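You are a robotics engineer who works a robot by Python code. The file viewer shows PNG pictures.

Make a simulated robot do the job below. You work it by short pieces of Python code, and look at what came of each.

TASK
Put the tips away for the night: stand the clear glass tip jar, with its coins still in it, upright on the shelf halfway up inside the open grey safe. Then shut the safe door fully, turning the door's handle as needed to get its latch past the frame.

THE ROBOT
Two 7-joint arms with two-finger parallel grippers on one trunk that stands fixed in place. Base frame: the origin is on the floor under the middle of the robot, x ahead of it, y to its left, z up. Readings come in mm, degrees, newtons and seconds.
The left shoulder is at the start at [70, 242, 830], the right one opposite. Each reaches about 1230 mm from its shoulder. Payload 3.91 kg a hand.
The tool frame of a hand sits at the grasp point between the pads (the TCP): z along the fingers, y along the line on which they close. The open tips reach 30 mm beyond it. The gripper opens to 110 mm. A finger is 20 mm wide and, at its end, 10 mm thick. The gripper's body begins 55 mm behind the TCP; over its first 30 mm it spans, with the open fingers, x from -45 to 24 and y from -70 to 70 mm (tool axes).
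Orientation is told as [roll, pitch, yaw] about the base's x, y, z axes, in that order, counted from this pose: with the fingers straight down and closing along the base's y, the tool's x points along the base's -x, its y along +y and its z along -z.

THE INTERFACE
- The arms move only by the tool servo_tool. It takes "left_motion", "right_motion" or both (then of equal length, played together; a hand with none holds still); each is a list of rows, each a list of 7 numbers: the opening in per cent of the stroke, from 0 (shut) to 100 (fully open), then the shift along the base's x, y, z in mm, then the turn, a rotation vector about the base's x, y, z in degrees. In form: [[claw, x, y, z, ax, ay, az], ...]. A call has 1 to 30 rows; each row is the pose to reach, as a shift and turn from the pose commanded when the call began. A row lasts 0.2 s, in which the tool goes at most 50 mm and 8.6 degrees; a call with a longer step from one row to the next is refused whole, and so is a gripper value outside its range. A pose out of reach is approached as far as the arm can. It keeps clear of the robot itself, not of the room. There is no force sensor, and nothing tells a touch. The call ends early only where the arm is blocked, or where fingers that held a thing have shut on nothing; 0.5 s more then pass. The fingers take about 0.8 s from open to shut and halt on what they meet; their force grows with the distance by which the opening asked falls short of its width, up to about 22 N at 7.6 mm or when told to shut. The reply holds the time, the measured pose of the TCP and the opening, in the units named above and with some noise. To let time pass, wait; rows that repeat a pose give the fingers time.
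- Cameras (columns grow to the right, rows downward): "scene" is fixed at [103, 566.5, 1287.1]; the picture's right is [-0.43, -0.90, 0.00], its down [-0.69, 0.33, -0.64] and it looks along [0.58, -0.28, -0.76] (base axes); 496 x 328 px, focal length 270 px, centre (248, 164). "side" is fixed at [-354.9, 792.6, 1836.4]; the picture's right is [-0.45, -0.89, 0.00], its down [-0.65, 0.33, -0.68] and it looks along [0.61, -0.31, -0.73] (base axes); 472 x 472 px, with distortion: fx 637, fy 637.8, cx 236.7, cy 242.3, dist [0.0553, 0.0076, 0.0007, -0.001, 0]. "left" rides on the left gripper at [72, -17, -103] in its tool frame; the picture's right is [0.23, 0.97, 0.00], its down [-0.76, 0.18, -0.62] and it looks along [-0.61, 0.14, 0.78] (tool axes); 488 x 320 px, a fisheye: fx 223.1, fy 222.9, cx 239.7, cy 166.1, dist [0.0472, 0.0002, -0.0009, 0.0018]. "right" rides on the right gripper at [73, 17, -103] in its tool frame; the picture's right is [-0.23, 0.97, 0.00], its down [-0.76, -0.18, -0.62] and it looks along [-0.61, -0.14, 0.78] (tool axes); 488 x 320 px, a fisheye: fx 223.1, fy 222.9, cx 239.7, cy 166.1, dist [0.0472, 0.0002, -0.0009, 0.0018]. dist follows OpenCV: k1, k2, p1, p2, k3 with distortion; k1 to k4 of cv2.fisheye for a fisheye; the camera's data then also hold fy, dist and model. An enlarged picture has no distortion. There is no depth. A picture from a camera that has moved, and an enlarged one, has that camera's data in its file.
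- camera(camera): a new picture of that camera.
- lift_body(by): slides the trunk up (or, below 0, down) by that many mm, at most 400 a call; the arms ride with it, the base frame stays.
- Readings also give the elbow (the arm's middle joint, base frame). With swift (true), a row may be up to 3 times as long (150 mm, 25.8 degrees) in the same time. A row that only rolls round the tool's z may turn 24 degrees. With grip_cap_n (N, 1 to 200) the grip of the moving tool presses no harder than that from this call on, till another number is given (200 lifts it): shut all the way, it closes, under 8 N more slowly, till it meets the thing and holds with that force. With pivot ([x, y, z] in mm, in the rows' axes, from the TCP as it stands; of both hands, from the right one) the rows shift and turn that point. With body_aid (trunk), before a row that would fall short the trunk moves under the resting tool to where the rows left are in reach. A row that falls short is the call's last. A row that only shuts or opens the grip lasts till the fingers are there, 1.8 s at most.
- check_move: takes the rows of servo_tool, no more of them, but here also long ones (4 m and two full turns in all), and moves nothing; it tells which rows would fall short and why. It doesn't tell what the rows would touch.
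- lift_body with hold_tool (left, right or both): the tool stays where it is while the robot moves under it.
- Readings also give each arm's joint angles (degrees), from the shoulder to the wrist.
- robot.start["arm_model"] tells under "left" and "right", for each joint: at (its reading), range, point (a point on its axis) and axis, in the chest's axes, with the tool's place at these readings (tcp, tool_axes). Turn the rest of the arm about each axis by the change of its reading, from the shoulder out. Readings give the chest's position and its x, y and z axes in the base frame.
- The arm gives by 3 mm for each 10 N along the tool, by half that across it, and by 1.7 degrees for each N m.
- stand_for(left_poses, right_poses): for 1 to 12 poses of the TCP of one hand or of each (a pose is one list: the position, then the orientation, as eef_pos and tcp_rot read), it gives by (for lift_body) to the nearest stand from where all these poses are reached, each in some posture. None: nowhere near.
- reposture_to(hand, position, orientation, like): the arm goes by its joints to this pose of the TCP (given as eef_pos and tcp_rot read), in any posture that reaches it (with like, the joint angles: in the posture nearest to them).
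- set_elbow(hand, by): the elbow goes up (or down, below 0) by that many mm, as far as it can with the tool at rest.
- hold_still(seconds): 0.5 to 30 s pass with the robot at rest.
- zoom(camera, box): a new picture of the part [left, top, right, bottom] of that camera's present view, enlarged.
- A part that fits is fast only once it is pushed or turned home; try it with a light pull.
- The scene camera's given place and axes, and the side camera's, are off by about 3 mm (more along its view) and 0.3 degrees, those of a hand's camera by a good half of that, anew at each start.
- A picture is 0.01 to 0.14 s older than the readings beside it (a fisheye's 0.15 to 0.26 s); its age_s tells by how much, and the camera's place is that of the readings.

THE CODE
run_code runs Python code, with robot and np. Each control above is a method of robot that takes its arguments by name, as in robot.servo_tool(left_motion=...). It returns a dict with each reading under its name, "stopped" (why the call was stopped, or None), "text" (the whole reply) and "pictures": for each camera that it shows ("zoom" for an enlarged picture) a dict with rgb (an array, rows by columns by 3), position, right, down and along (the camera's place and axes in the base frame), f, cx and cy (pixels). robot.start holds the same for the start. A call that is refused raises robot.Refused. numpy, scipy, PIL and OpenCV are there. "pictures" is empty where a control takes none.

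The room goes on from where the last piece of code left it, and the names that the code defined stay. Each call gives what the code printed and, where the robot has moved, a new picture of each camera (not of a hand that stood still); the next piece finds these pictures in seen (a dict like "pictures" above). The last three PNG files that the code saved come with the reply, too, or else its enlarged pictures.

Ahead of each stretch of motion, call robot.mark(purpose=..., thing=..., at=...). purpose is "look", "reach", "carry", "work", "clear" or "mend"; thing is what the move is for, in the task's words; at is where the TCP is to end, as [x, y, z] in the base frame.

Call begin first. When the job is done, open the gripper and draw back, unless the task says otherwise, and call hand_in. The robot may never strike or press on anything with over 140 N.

Request:
begin()

```text
The code runs in /workdir/runs/start0.
t: 0.0
left_eef_pos: [442.1, 515.6, 848.4]
left_tcp_rot: [0.0, 0.0, 0.0]
left_grip_width: 109.9
left_joint angles: [-30.0, 85.8, 61.7, 131.0, 108.7, -115.7, 42.1]
left_elbow: [85.5, 782.5, 814.5]
right_eef_pos: [911.3, -17.1, 851.5]
right_tcp_rot: [-0.3, 0.1, 0.0]
right_grip_width: 110.1
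right_joint angles: [89.0, 15.8, -62.0, 71.1, 79.0, -115.4, 52.4]
right_elbow: [600.1, -356.0, 837.6]
trunk travel left (down, up): [-275.0, 665.0]
chest position: [7.5, 2.6, 829.7]
chest axes: [[1.0, 0.0004, -0.0082], [-0.0004, 1.0, -0.0038], [0.0082, 0.0038, 1.0]]
at 0 s; pictures: scene, right, left, side
```

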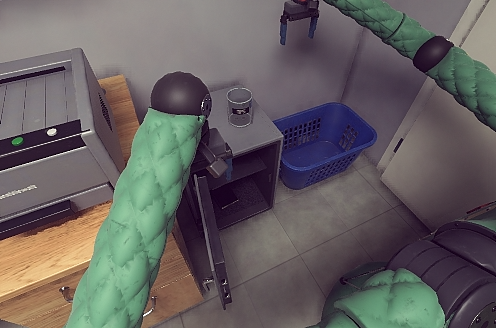

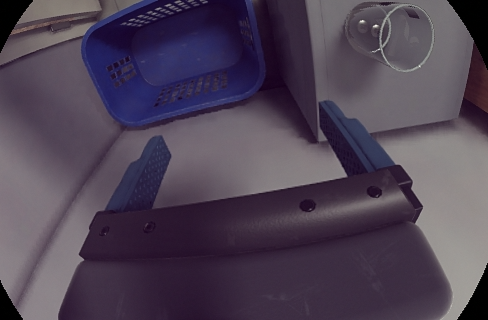

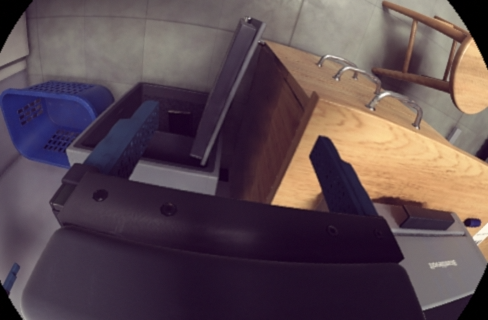

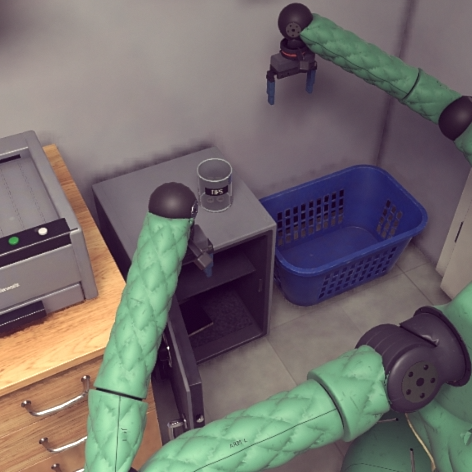

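```python
import json
print(robot.start.keys())
print(robot.start['text'])
print(json.dumps(robot.start['arm_model'],default=lambda o:np.array(o).tolist()))
for k,v in robot.start['pictures'].items():
    print(k,{a:(b if a!='rgb' else b.shape) for a,b in v.items()})
from PIL import Image
z1=robot.zoom(camera='side',box=[140,140,300,300]);z2=robot.zoom(camera='side',box=[130,240,330,440]);z3=robot.zoom(camera='scene',box=[170,70,310,230])
for i,z in enumerate([z1,z2,z3]):
    p=z['pictures']['zoom'];print({a:(b if a!='rgb' else b.shape) for a,b in p.items()})
```

```text
dict_keys(['stopped', 'text', 't', 'left_eef_pos', 'left_tcp_rot', 'left_grip_width', 'left_joint angles', 'left_elbow', 'right_eef_pos', 'right_tcp_rot', 'right_grip_width', 'right_joint angles', 'right_elbow', 'trunk travel left (down, up)', 'chest position', 'chest axes', 'pictures', 'arm_model'])
t: 0.0
left_eef_pos: [442.1, 515.6, 848.4]
left_tcp_rot: [0.0, 0.0, 0.0]
left_grip_width: 109.9
left_joint angles: [-30.0, 85.8, 61.7, 131.0, 108.7, -115.7, 42.1]
left_elbow: [85.5, 782.5, 814.5]
right_eef_pos: [911.3, -17.1, 851.5]
right_tcp_rot: [-0.3, 0.1, 0.0]
right_grip_width: 110.1
right_joint angles: [89.0, 15.8, -62.0, 71.1, 79.0, -115.4, 52.4]
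right_elbow: [600.1, -356.0, 837.6]
trunk travel left (down, up): [-275.0, 665.0]
chest position: [7.5, 2.6, 829.7]
chest axes: [[1.0, 0.0004, -0.0082], [-0.0004, 1.0, -0.0038], [0.0082, 0.0038, 1.0]]
{"left": {"at": [-30.02, 85.83, 61.74, 130.96, 108.73, -115.7, 42.13], "range": [[-66.0, 170.0], [-23.0, 147.0], [-147.0, 147.0], [2.0, 144.0], [-164.0, 164.0], [-115.0, 115.0], [-172.0, 172.0]], "point": [[63.2, 152.7, 1.8], [63.2, 239.4, 2.2], [57.4, 401.2, -7.5], [75.2, 781.2, -10.3], [200.4, 713.7, 71.2], [425.1, 507.6, 220.5], [425.9, 508.0, 165.5]], "axis": [[0.0, -1.0, -0.0038], [0.8699, 0.0019, -0.4932], [0.0359, -0.9976, 0.0595], [0.5333, -0.0312, -0.8454], [-0.6618, 0.6071, -0.4399], [-0.6703, -0.7419, -0.0155], [-0.0155, -0.0069, 0.9999]], "slides": [false, false, false, false, false, false, false], "tcp": [428.0, 508.9, 30.6], "tool_axes": [[-0.9999, -0.0005, -0.0155], [-0.0006, 1.0, 0.0069], [0.0155, 0.0069, -0.9999]]}, "right": {"at": [88.97, 15.83, -61.96, 71.06, 78.99, -115.44, 52.36], "range": [[-66.0, 170.0], [-23.0, 147.0], [-147.0, 147.0], [2.0, 144.0], [-164.0, 164.0], [-115.0, 115.0], [-172.0, 172.0]], "point": [[63.2, -159.0, 0.7], [63.2, -245.6, 0.3], [219.3, -289.9, -1.4], [592.6, -361.6, 12.1], [710.3, -267.5, 76.7], [895.1, -25.5, 226.8], [896.0, -25.2, 171.8]], "axis": [[0.0, -1.0, -0.0038], [-0.0098, 0.0038, -0.9999], [0.962, -0.2727, -0.0105], [-0.1195, -0.4556, 0.8821], [0.5443, 0.713, 0.442], [0.7922, -0.6102, 0.0087], [0.0154, 0.0058, -0.9999]], "slides": [false, false, false, false, false, false, false], "tcp": [898.0, -24.4, 36.8], "tool_axes": [[-0.9999, -0.0007, -0.0154], [-0.0008, 1.0, 0.0058], [0.0154, 0.0058, -0.9999]]}}
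scene {'position': array([ 103. ,  566.5, 1287.1]), 'right': array([-0.4326, -0.9016,  0.    ]), 'down': array([-0.6892,  0.3307, -0.6447]), 'along': array([ 0.5812, -0.2789, -0.7644]), 'f': 269.9, 'cx': 248.0, 'cy': 164.0, 'age_s': 0.117, 'rgb': (328, 496, 3)}
right {'position': array([ 8.396e+02, -4.000e-01,  9.547e+02]), 'right': array([ 0.2279,  0.9737, -0.0018]), 'down': array([ 0.7627, -0.1773,  0.622 ]), 'along': array([ 0.6052, -0.1432, -0.783 ]), 'f': 223.1, 'cx': 239.7, 'cy': 166.1, 'fy': 222.9, 'dist': array([ 0.0472,  0.0002, -0.0009,  0.0018]), 'model': 'fisheye', 'age_s': 0.221, 'rgb': (320, 488, 3)}
left {'position': array([369. , 498. , 952.3]), 'right': array([-0.2283,  0.9736, -0.0019]), 'down': array([0.7623, 0.18  , 0.6216]), 'along': array([ 0.6056,  0.1404, -0.7833]), 'f': 223.1, 'cx': 239.7, 'cy': 166.1, 'fy': 222.9, 'dist': array([ 0.0472,  0.0002, -0.0009,  0.0018]), 'model': 'fisheye', 'age_s': 0.202, 'rgb': (320, 488, 3)}
side {'position': array([-354.9,  792.6, 1836.4]), 'right': array([-0.4532, -0.8914,  0.    ]), 'down': array([-0.6522,  0.3316, -0.6817]), 'along': array([ 0.6077, -0.309 , -0.7316]), 'f': 637.0, 'cx': 236.7, 'cy': 242.3, 'fy': 637.8, 'dist': array([ 0.0553,  0.0076,  0.0007, -0.001 ,  0.    ]), 'model': 'radial', 'age_s': 0.106, 'rgb': (472, 472, 3)}
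{'position': array([-354.9,  792.6, 1836.4]), 'right': array([-0.4532, -0.8914,  0.    ]), 'down': array([-0.6522,  0.3316, -0.6817]), 'along': array([ 0.6077, -0.309 , -0.7316]), 'f': 1881.2, 'cx': 285.0, 'cy': 301.6, 'age_s': 0.106, 'rgb': (472, 472, 3)}
{'position': array([-354.9,  792.6, 1836.4]), 'right': array([-0.4532, -0.8914,  0.    ]), 'down': array([-0.6522,  0.3316, -0.6817]), 'along': array([ 0.6077, -0.309 , -0.7316]), 'f': 1505.3, 'cx': 251.5, 'cy': 6.7, 'age_s': 0.106, 'rgb': (472, 472, 3)}
{'position': array([ 103. ,  566.5, 1287.1]), 'right': array([-0.4326, -0.9016,  0.    ]), 'down': array([-0.6892,  0.3307, -0.6447]), 'along': array([ 0.5812, -0.2789, -0.7644]), 'f': 553.3, 'cx': 264.4, 'cy': 192.7, 'age_s': 0.117, 'rgb': (328, 496, 3)}
at 0 s; pictures: 002_zoom.png, 003_zoom.png, 004_zoom.png
```

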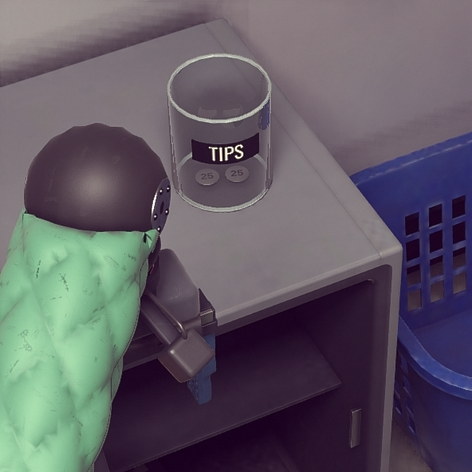

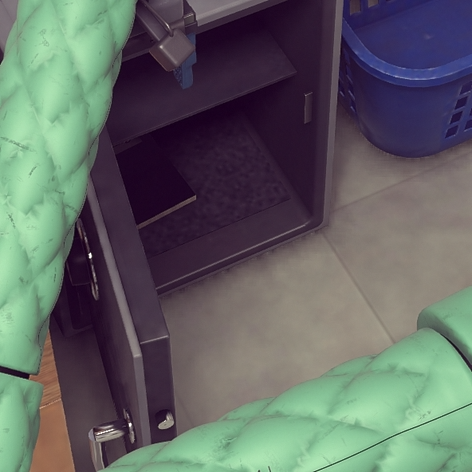

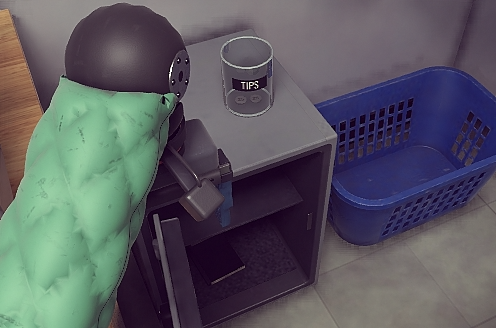

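```python
import cv2
from scipy.spatial.transform import Rotation as Rot
from scipy.optimize import least_squares
np.set_printoptions(precision=1,suppress=True)
def K(p): return np.array([[p['f'],0,p['cx']],[0,p.get('fy',p['f']),p['cy']],[0,0,1.]])
def RC(p):
    return np.array([p['right'],p['down'],p['along']],float).T
def ray(p,uv):
    uv=np.array(uv,float).reshape(1,1,2)
    m=p.get('model')
    if m=='fisheye': n=cv2.fisheye.undistortPoints(uv,K(p),np.array(p['dist'],float))[0,0]
    elif m=='radial': n=cv2.undistortPoints(uv,K(p),np.array(p['dist'],float))[0,0]
    else: n=np.array([(uv[0,0,0]-p['cx'])/p['f'],(uv[0,0,1]-p['cy'])/p['f']])
    d=RC(p)@np.array([n[0],n[1],1.]);return np.array(p['position'],float),d/np.linalg.norm(d)
def proj(p,X):
    X=np.array(X,float).reshape(-1,3);c=(X-p['position'])@RC(p)
    m=p.get('model')
    if m=='fisheye':
        r=np.hypot(c[:,0],c[:,1]);th=np.arctan2(r,c[:,2]);k=p['dist']
        td=th*(1+k[0]*th**2+k[1]*th**4+k[2]*th**6+k[3]*th**8)
        return np.stack([p['cx']+p['f']*td*c[:,0]/r,p['cy']+p['fy']*td*c[:,1]/r],1)
    if m=='radial': return cv2.projectPoints(c.reshape(-1,1,3),np.zeros(3),np.zeros(3),K(p),np.array(p['dist'],float))[0].reshape(-1,2)
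    return np.stack([p['cx']+p['f']*c[:,0]/c[:,2],p['cy']+p['f']*c[:,1]/c[:,2]],1)
def onz(p,uv,z):
    o,d=ray(p,uv);return o+d*(z-o[2])/d[2]
def onplane(p,uv,p0,n):
    o,d=ray(p,uv);n=np.array(n,float);return o+d*((np.array(p0)-o)@n)/(d@n)
def tri(*obs):
    A=np.zeros((3,3));b=np.zeros(3);rs=[]
    for p,uv in obs:
        o,d=ray(p,uv);M=np.eye(3)-np.outer(d,d);A+=M;b+=M@o;rs.append((o,M))
    X=np.linalg.solve(A,b);return X,np.array([np.linalg.norm(M@(X-o)) for o,M in rs])
def zoom(c,box): return robot.zoom(camera=c,box=box)['pictures']['zoom']
def show(p,name,s=2,gamma=1.0,grid=True,pts=None,lines=None):
    im=p['rgb'].astype(float)/255
    im=(np.clip(im**gamma,0,1)*255).astype(np.uint8)
    im=cv2.resize(im,None,fx=s,fy=s,interpolation=cv2.INTER_CUBIC)
    H,W=p['rgb'].shape[:2]
    T=lambda q:tuple(int(round((v+0.5)*s-0.5)) for v in np.clip(q,-5000,5000))
    if grid:
        for x in range(0,W,50):
            cv2.line(im,T((x,0)),T((x,5)),(255,255,0),1);cv2.putText(im,str(x),T((x+1,10)),0,0.4,(255,255,0),1)
        for y in range(50,H,50):
            cv2.line(im,T((0,y)),T((5,y)),(255,255,0),1);cv2.putText(im,str(y),T((6,y+2)),0,0.4,(255,255,0),1)
    if pts is not None:
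        for q in proj(p,pts): cv2.circle(im,T(q),2,(255,0,0),-1)
    if lines is not None:
        for L in lines:
            L=np.array(L,float)
            L=np.concatenate([np.linspace(a,b,12) for a,b in zip(L[:-1],L[1:])])
            c=(L-p['position'])@np.array(p['along'])
            q=proj(p,L)
            for i in range(len(q)-1):
                if c[i]>5 and c[i+1]>5: cv2.line(im,T(q[i]),T(q[i+1]),(0,255,0),1,cv2.LINE_AA)
    Image.fromarray(im).save(name)
S0=robot.start['pictures']
Z1,Z2,Z3=[z['pictures']['zoom'] for z in (z1,z2,z3)]
Z4=zoom('side',[140,355,220,445]);Z5=zoom('scene',[160,165,300,315]);Z6=zoom('left',[90,0,300,190])
show(Z4,'a.png',gamma=0.7);show(Z5,'b.png',gamma=0.6);show(Z6,'c.png',gamma=0.6)
```

```text
at 0 s; pictures: a.png, b.png, c.png
```

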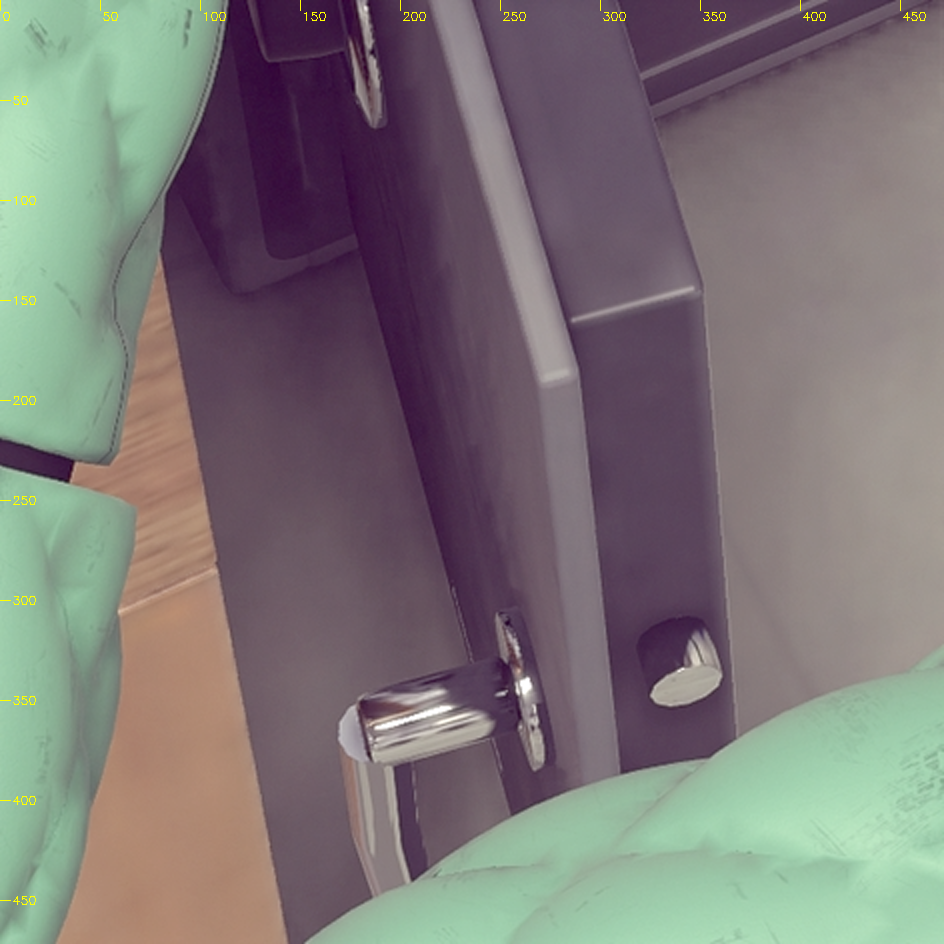

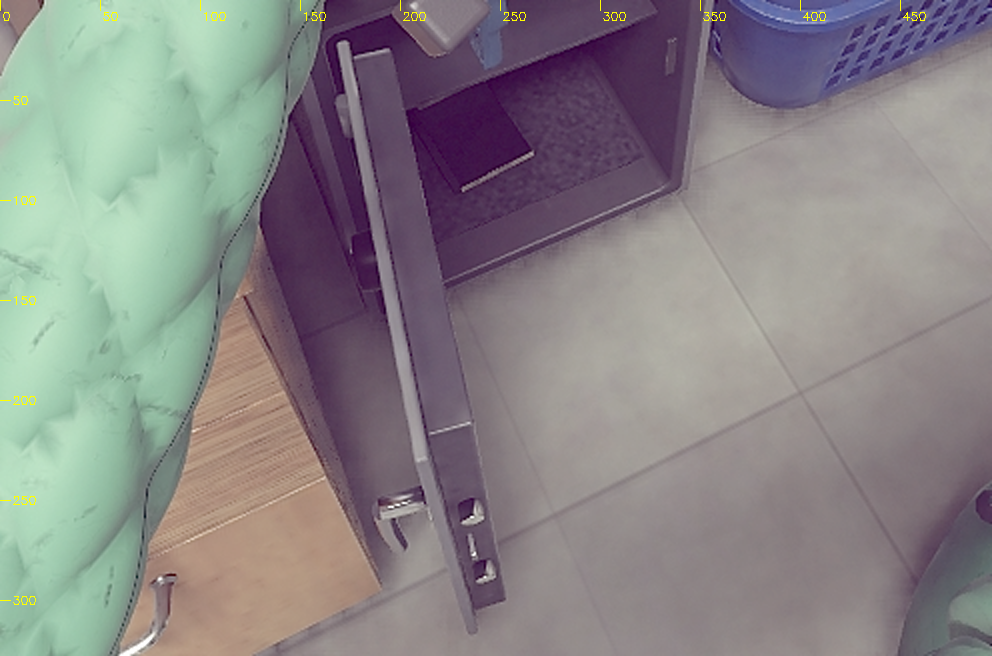

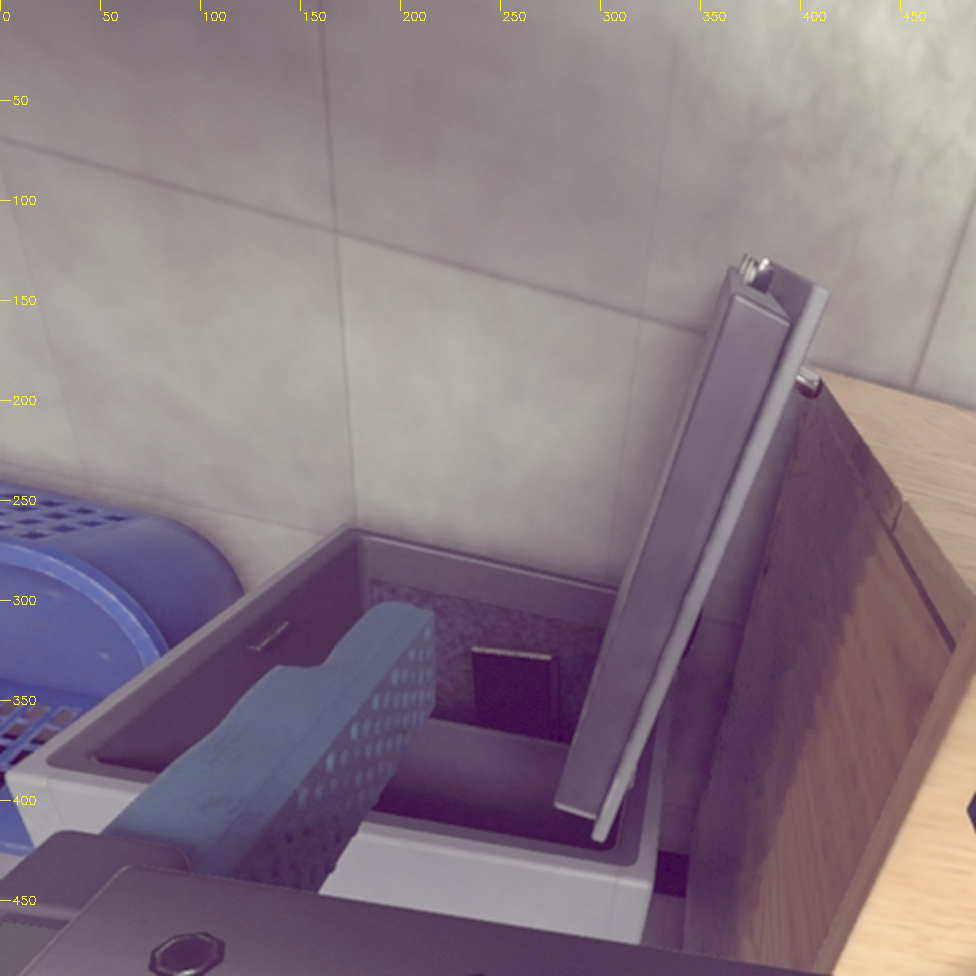

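```python
Z7=zoom('right',[270,0,488,160]);Z8=zoom('side',[180,150,290,260]);Z9=zoom('scene',[205,75,295,155])
show(Z7,'a.png',gamma=0.7);show(Z8,'b.png',gamma=0.7);show(Z9,'c.png',gamma=0.7)
```

```text
at 0 s; pictures: a.png, b.png, c.png
```

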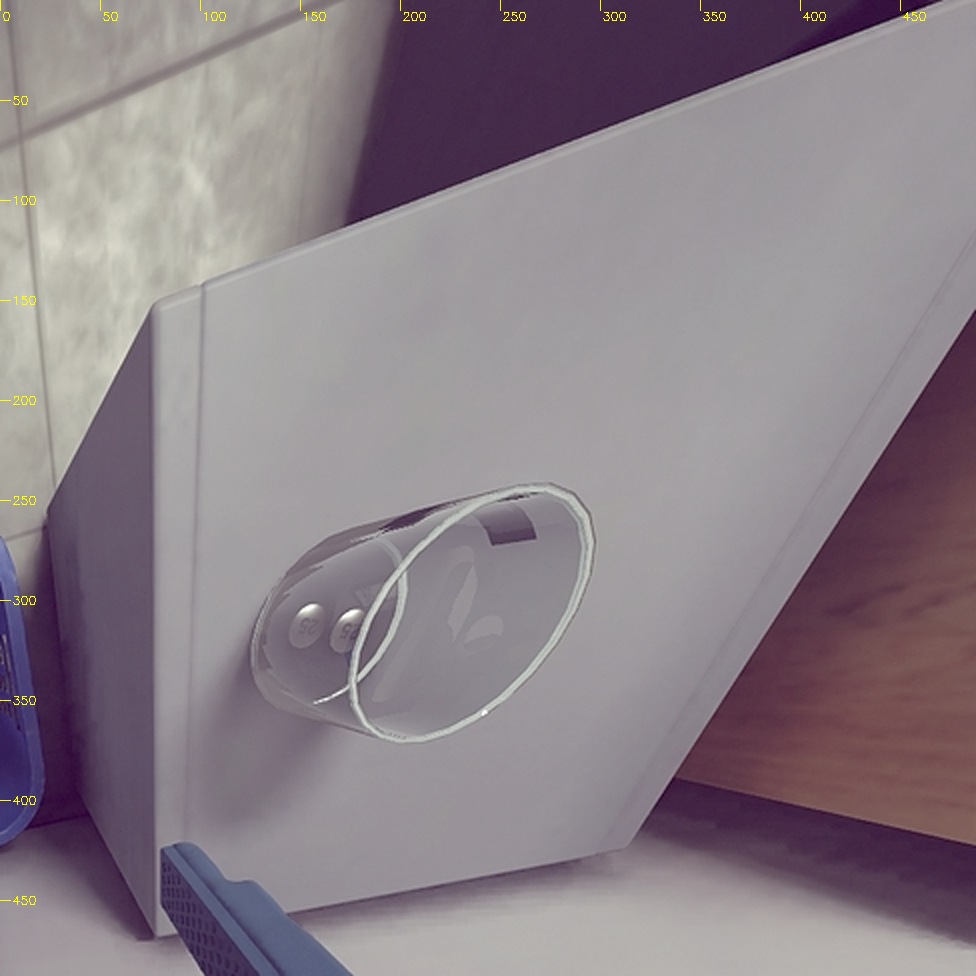

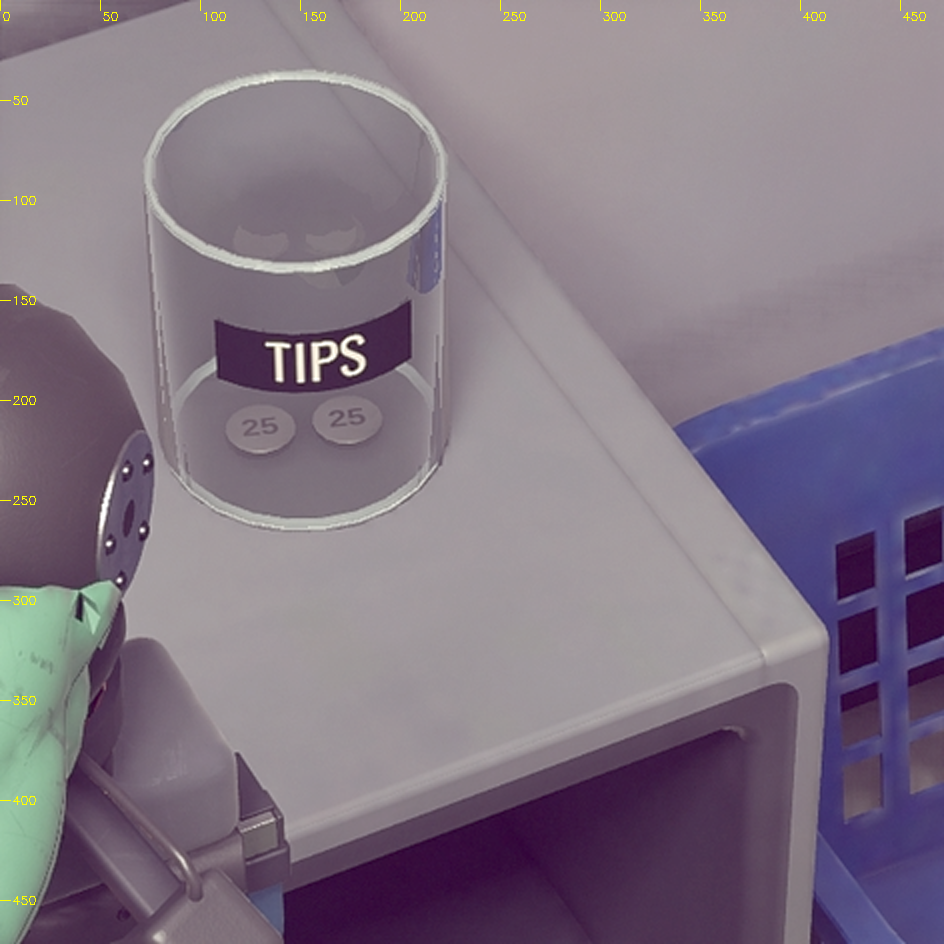

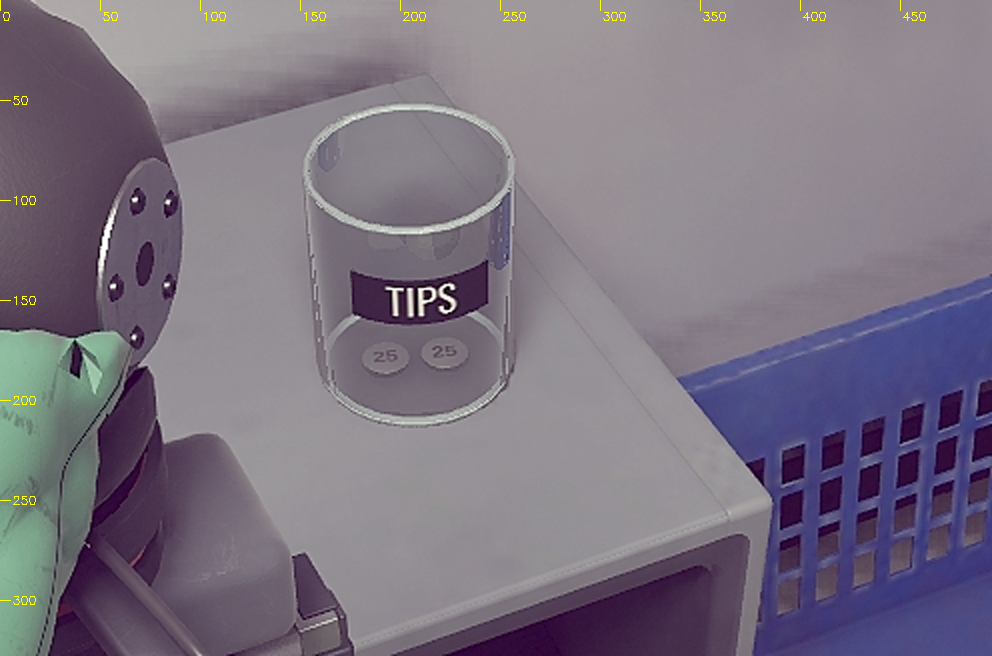

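```python
Z10=zoom('side',[165,215,295,365]);Z11=zoom('scene',[185,130,295,235]);Z12=zoom('left',[50,60,240,210])
show(Z10,'a.png',gamma=0.55);show(Z11,'b.png',s=3,gamma=0.55);show(Z12,'c.png',gamma=0.55)
```

```text
at 0 s; pictures: a.png, b.png, c.png
```

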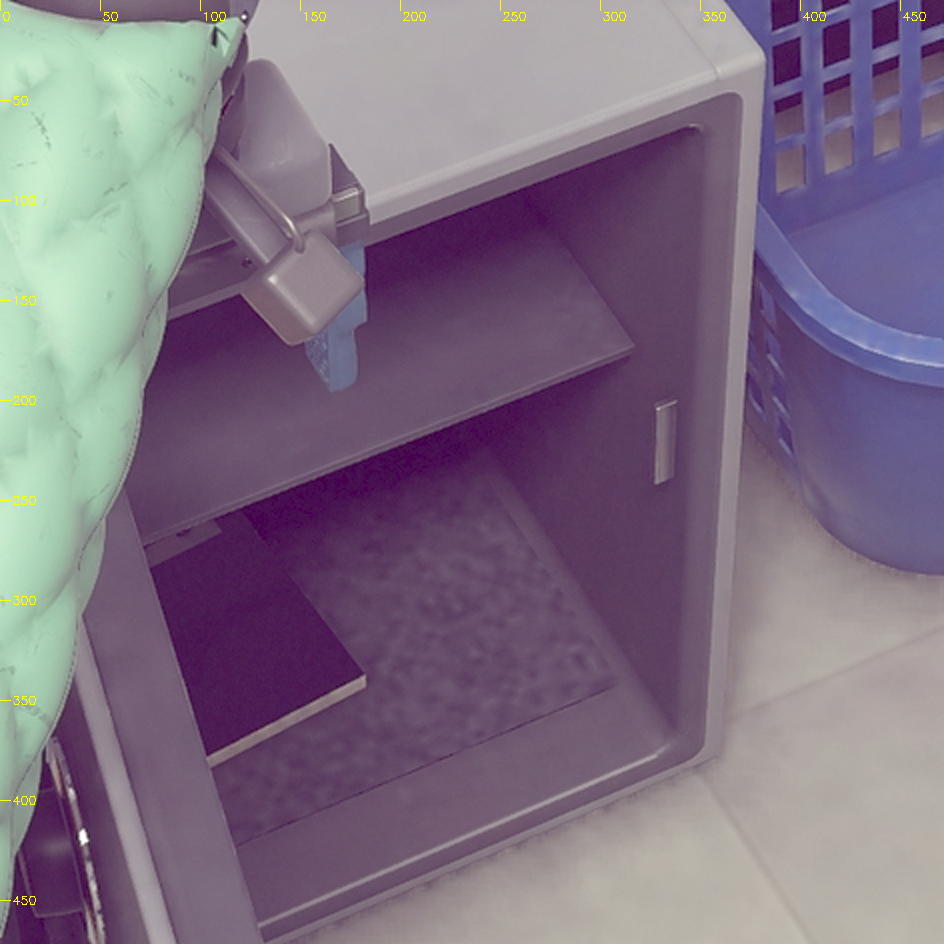

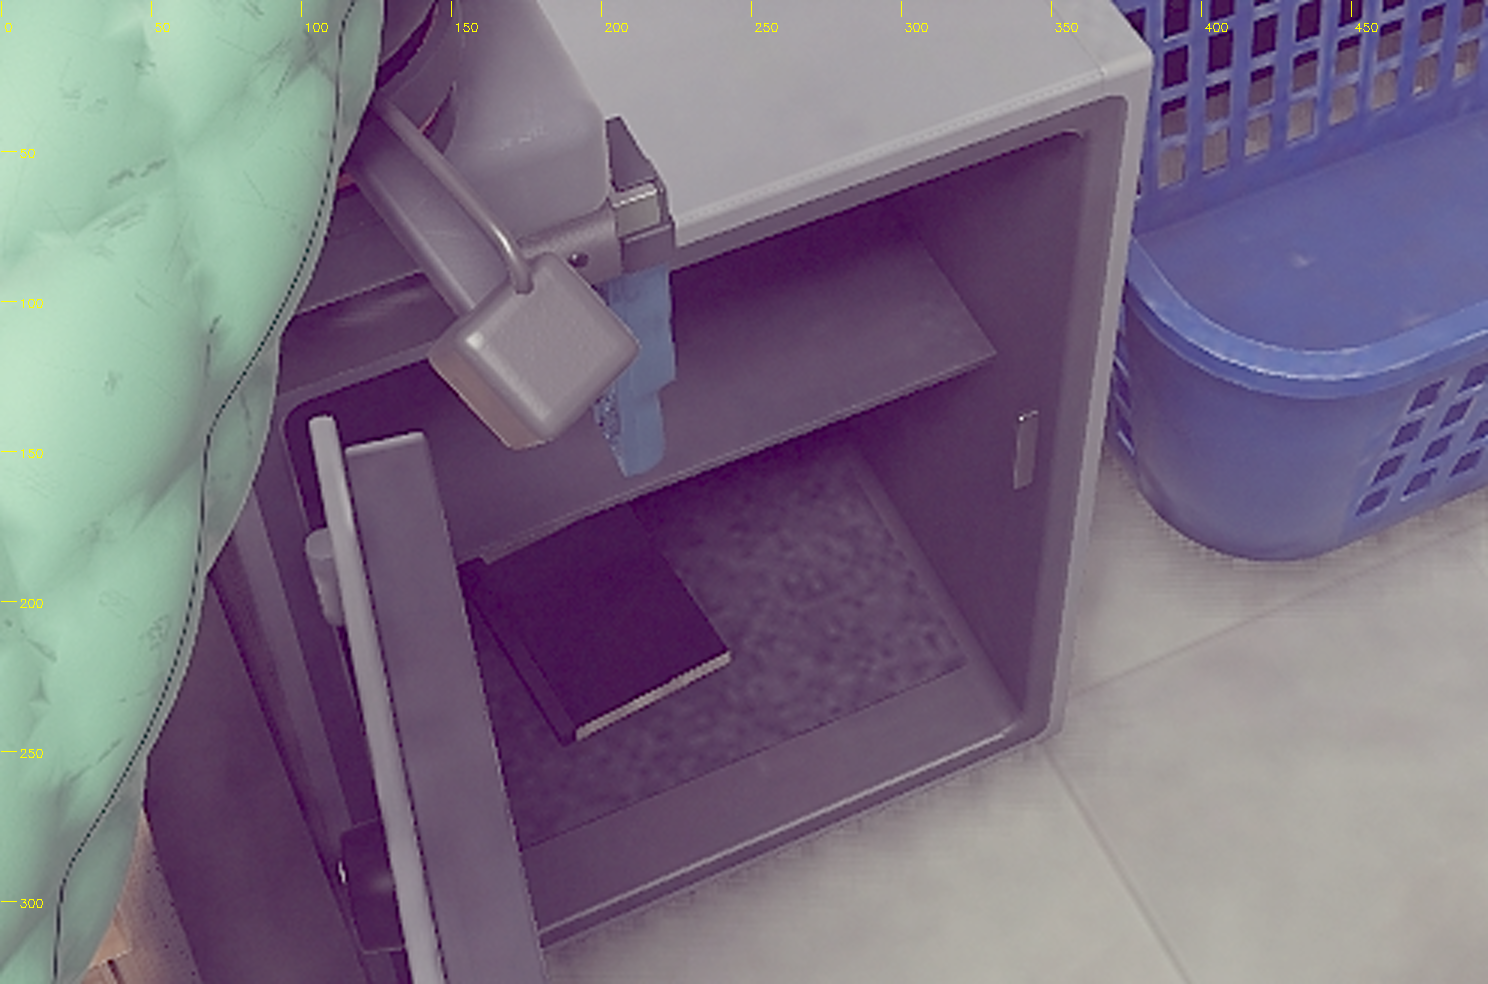

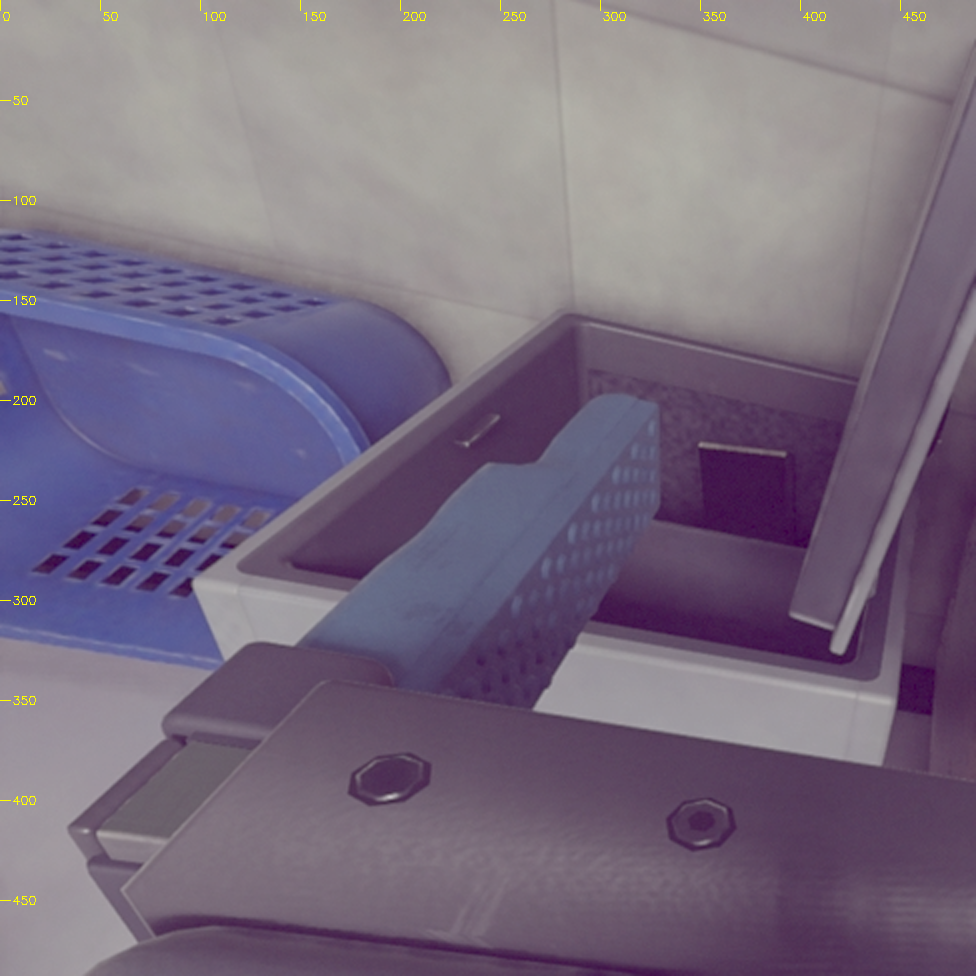

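```python
print('top front right seam',tri((Z7,(101.5,144)),(Z8,(381,326)),(Z9,(364,256)),(Z12,(119,297))))
print('top front right corner',tri((Z7,(77,153)),(Z8,(413,316)),(Z9,(385,248)),(Z12,(97,290))))
print('top back right',tri((Z7,(77,468)),(Z9,(214,36)),(Z1,(222,18))))
print('top back left',tri((Z7,(313,423)),(S0['side'],(92,185))))
print('coin R',tri((Z7,(153,312.5)),(Z8,(173.5,208.5)),(Z9,(222,175.5))))
print('coin L',tri((Z7,(174,315)),(Z8,(130,213)),(Z9,(192.5,178))))
print('bottom front right',tri((Z10,(358,378)),(Z11,(352,244)),(Z12,(283,156))),onz(Z10,(358,378),0),onz(Z11,(352,244),0),onz(Z12,(283,156),0),onz(Z7,(24,256),0))
print('door inner top free corner',tri((Z4,(349,144)),(Z5,(235,211.5)),(Z6,(367,146))))
print('door box top free corner at plate',tri((Z4,(286,160)),(Z5,(214.5,217)),(Z6,(394,161))))
print('door plate top free corner',tri((Z4,(278,188)),(Z5,(211,230)),(Z6,(411,145))))
print('door inner top hinge corner',tri((Z11,(141,144.5)),(Z12,(395,306))))
print('door plate top hinge corner',tri((Z11,(107,139.5)),(Z12,(418,326))))
print('strike top',tri((Z10,(333,201)),(Z11,(342.5,138)),(Z12,(231,222))))
print('strike bot',tri((Z10,(332,240)),(Z11,(341,162)),(Z12,(248,208))))
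```

```text
top front right seam (array([734. , 135.8, 548.4]), array([0.9, 3.8, 3.6, 1.4]))
top front right corner (array([733.3, 111.8, 547. ]), array([1. , 3.6, 4.5, 1. ]))
top back right (array([1128.8,  110.9,  545.3]), array([1.4, 4.9, 5.3]))
top back left (array([1126.9,  528.6,  544.3]), array([0.4, 0.4]))
coin R (array([890.5, 210.5, 554.5]), array([0.4, 3.6, 3.5]))
coin L (array([900. , 239. , 554.4]), array([0.4, 3.6, 3.5]))
bottom front right (array([749.4, 101.9, -32.7]), array([2.8, 4.9, 2.3])) [728.8 116.8   0. ] [736.4 108.7   0. ] [735.  116.8   0. ] [737.3 112.7   0. ]
door inner top free corner (array([388.8, 506.4, 504.4]), array([3.4, 4.6, 2.2]))
door box top free corner at plate (array([394.3, 534.4, 503.5]), array([3.5, 4.8, 2.2]))
door plate top free corner (array([377.9, 545.2, 512.5]), array([3.2, 4.6, 1.8]))
door inner top hinge corner (array([622.6, 462.7, 617.9]), array([1., 1.]))
door plate top hinge corner (array([682.5, 486.3, 569.2]), array([1.1, 1.1]))
strike top (array([753.9, 141.5, 295.2]), array([3.5, 3.5, 0.3]))
strike bot (array([761.7, 135.4, 221. ]), array([3.9, 4.4, 0.8]))
at 0 s; pictures: none, as the robot has not moved
```

```python
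cam={id(z):c for c,zs in dict(side=[Z1,Z2,Z4,Z8,Z10,S0['side']],scene=[Z3,Z5,Z9,Z11,S0['scene']],left=[Z6,Z12,S0['left']],right=[Z7,S0['right']]).items() for z in zs}
names=['side','scene','left','right']
def adj(p,c):
    q=dict(p);R=Rot.from_rotvec(np.radians(c[3:6])).as_matrix()
    q['position']=np.array(p['position'])+c[:3]
    for k in('right','down','along'): q[k]=R@np.array(p[k])
    return q
OBS={'seam':[(Z7,(101.5,144)),(Z8,(381,326)),(Z9,(364,256)),(Z12,(119,297))],
'tfr':[(Z7,(77,153)),(Z8,(413,316)),(Z9,(385,248)),(Z12,(97,290))],
'tbr':[(Z7,(77,468)),(Z9,(214,36)),(Z1,(222,18))],
'tbl':[(Z7,(313,423)),(S0['side'],(92,185))],
'cR':[(Z7,(153,312.5)),(Z8,(173.5,208.5)),(Z9,(222,175.5))],
'cL':[(Z7,(174,315)),(Z8,(130,213)),(Z9,(192.5,178))],
'd1':[(Z4,(349,144)),(Z5,(235,211.5)),(Z6,(367,146))],
'd2':[(Z4,(286,160)),(Z5,(214.5,217)),(Z6,(394,161))],
'd3':[(Z4,(278,188)),(Z5,(211,230)),(Z6,(411,145))],
'st':[(Z10,(333,201)),(Z11,(342.5,138)),(Z12,(231,222))],
'sb':[(Z10,(332,240)),(Z11,(341,162)),(Z12,(248,208))],
'book':[(Z10,(182.5,340)),(Z11,(243,218.5)),(Z12,(349.5,222))],
'tile':[(Z5,(400.5,196)),(Z6,(168,116))],
}
keys=list(OBS)
X0=np.array([tri(*OBS[k])[0] for k in keys])
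def res(v):
    C=v[:24].reshape(4,6);X=v[24:].reshape(-1,3);r=[]
    for i,n in enumerate(names):
        s=(3,0.3) if i<2 else (1.8,0.2)
        r+=list(C[i,:3]/s[0])+list(C[i,3:]/s[1])
    for k,x in zip(keys,X):
        for p,uv in OBS[k]:
            r+=list((proj(adj(p,C[names.index(cam[id(p)])]),x)[0]-uv)/1.0)
    D=dict(zip(keys,X))
    r+=[D['tile'][2]/0.5,(D['tfr'][2]-D['tbr'][2])/1.5,(D['tbl'][2]-D['tbr'][2])/1,(D['st'][0]-D['sb'][0]),(D['st'][1]-D['sb'][1]),(D['d1'][2]-D['d2'][2])]
    return np.array(r)
sol=least_squares(res,np.r_[np.zeros(24),X0.ravel()],loss='soft_l1')
C=dict(zip(names,sol.x[:24].reshape(4,6)));D=dict(zip(keys,sol.x[24:].reshape(-1,3)))
with np.printoptions(precision=2): print(C)
for k in D: print(k,D[k])
print(np.abs(sol.fun).max(),np.sqrt(np.mean(sol.fun**2)))
A=lambda p,c=None:adj(p,C[c or cam[id(p)]])
yw=D['seam'][1]
print('shelf corner',onplane(A(Z10),(317,173),[0,yw,0],[0,1,0]),onplane(A(Z11),(332,117.5),[0,yw,0],[0,1,0]))
for zs in (260,270,280,290):
    print(zs,onz(A(Z10),(317,173),zs),onz(A(Z10),(75,269),zs),onz(A(Z11),(332,117.5),zs),onz(A(Z12),(330,260),zs),onz(A(Z12),(402,274),zs))
print('bfr',onz(A(Z10),(358,378),0),onz(A(Z11),(352,244),0),onz(A(Z12),(283,156),0),onz(A(Z7),(24,256),0))
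zt=D['seam'][2]
print('tfl',onz(A(Z12),(448,350),zt),onz(A(Z12),(429,348),zt))
print('door hinge end inner',onz(A(Z11),(141,144.5),D['d1'][2]),onz(A(Z12),(395,306),D['d1'][2]))
print('door hinge end box/plate',onz(A(Z11),(116,150),D['d1'][2]),onz(A(Z12),(417,314),D['d1'][2]))
print('door hinge end plate',onz(A(Z11),(107,139.5),D['d3'][2]),onz(A(Z12),(418,326),D['d3'][2]))
# jar rim
rim={id(Z7):(Z7,[(296,268),(272,243),(240,251),(200,286),(177,335),(186,364),(205,370),(242,356),(275,325),(290,295)]),
id(Z8):(Z8,[(73.5,86),(221,84),(150,37),(148,133.5),(100,48),(200,51),(100,122),(200,119)]),
id(Z9):(Z9,[(153,85),(256,83),(205,53.5),(205,115.5)])}
def rr(v):
    r=[]
    for p,uvs in rim.values():
        for uv in uvs: r.append(np.linalg.norm(onz(A(p),uv,v[2])[:2]-v[:2])-v[3])
    return r
s=least_squares(rr,[895,225,660,45]);print('rim',s.x,s.fun)
print('base',onz(A(Z8),(152,265),zt),onz(A(Z8),(81,222),zt),onz(A(Z8),(224,220),zt),onz(A(Z7),(125,325),zt))
```

```text
{'side': array([ 1.45, -0.78, -0.43, -0.07, -0.01, -0.01]), 'scene': array([-4.18,  0.86,  0.29,  0.11,  0.05,  0.17]), 'left': array([ 0.46,  0.54, -0.51,  0.03,  0.  , -0.12]), 'right': array([-0.04, -0.57,  0.58, -0.05, -0.01,  0.11])}
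seam [733.6 135.5 546.6]
tfr [733.2 111.5 545.4]
tbr [1128.6  112.1  545.1]
tbl [1125.8  527.3  545.3]
cR [890.9 211.  552.9]
cL [900.3 239.5 552.9]
d1 [387.2 506.9 505.5]
d2 [392.6 535.2 505.4]
d3 [376.5 545.9 514.2]
st [753.4 141.8 294.5]
sb [753.3 141.6 232.9]
book [842.1 273.2  33.7]
tile [448.9 125.   -0. ]
1.8311204681669437 0.4288460077092833
shelf corner [798.9 135.5 287.5] [798.6 135.5 287.9]
260 [819.4 123.9 260. ] [817.6 395.9 260. ] [818.1 123.5 260. ] [811.9 294.4 260. ] [811.7 430.5 260. ]
270 [811.9 128.1 270. ] [810.2 398.5 270. ] [811.1 127.8 270. ] [805.5 297.3 270. ] [805.3 431.5 270. ]
280 [804.5 132.3 280. ] [802.7 401.  280. ] [804.1 132.1 280. ] [799.1 300.3 280. ] [798.9 432.5 280. ]
290 [797.  136.6 290. ] [795.3 403.5 290. ] [797.1 136.5 290. ] [792.7 303.2 290. ] [792.5 433.5 290. ]
bfr [730.9 113.3   0. ] [731.9 114.4   0. ] [734.4 117.4   0. ] [737.2 111.2   0. ]
tfl [730.4 529.1 546.6] [732.6 504.4 546.6]
door hinge end inner [706.4 449.9 505.5] [706.2 450.6 505.5]
door hinge end box/plate [711.3 478.8 505.5] [712.7 480.6 505.5]
door hinge end plate [723.5 484.3 514.2] [725.8 484.8 514.2]
rim [895.1 226.1 666.9  48.4] [ 0.7 -0.1 -0.3 -0.8  0.1  0.2  0.5  0.6  1.2 -0.4 -0.5  0.2  0.3 -0.4
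  0.7  0.2 -1.3  0.4 -0.9  0.2 -2.   1.2]
base [853.9 245.2 546.6] [914.  270.3 546.6] [871.4 182.  546.6] [897.1 177.5 546.6]
at 0 s; pictures: none, as the robot has not moved
```

```python
Z13=zoom('scene',[190,262,250,314]);cam[id(Z13)]='scene'
Z14=zoom('left',[225,5,285,65]);cam[id(Z14)]='left'
Z15=zoom('side',[185,150,245,220]);cam[id(Z15)]='side'
show(Z13,'a.png',s=3,gamma=0.7);show(Z14,'b.png',gamma=0.7);show(Z15,'c.png',gamma=0.9)
```

```text
at 0 s; pictures: a.png, b.png, c.png
```

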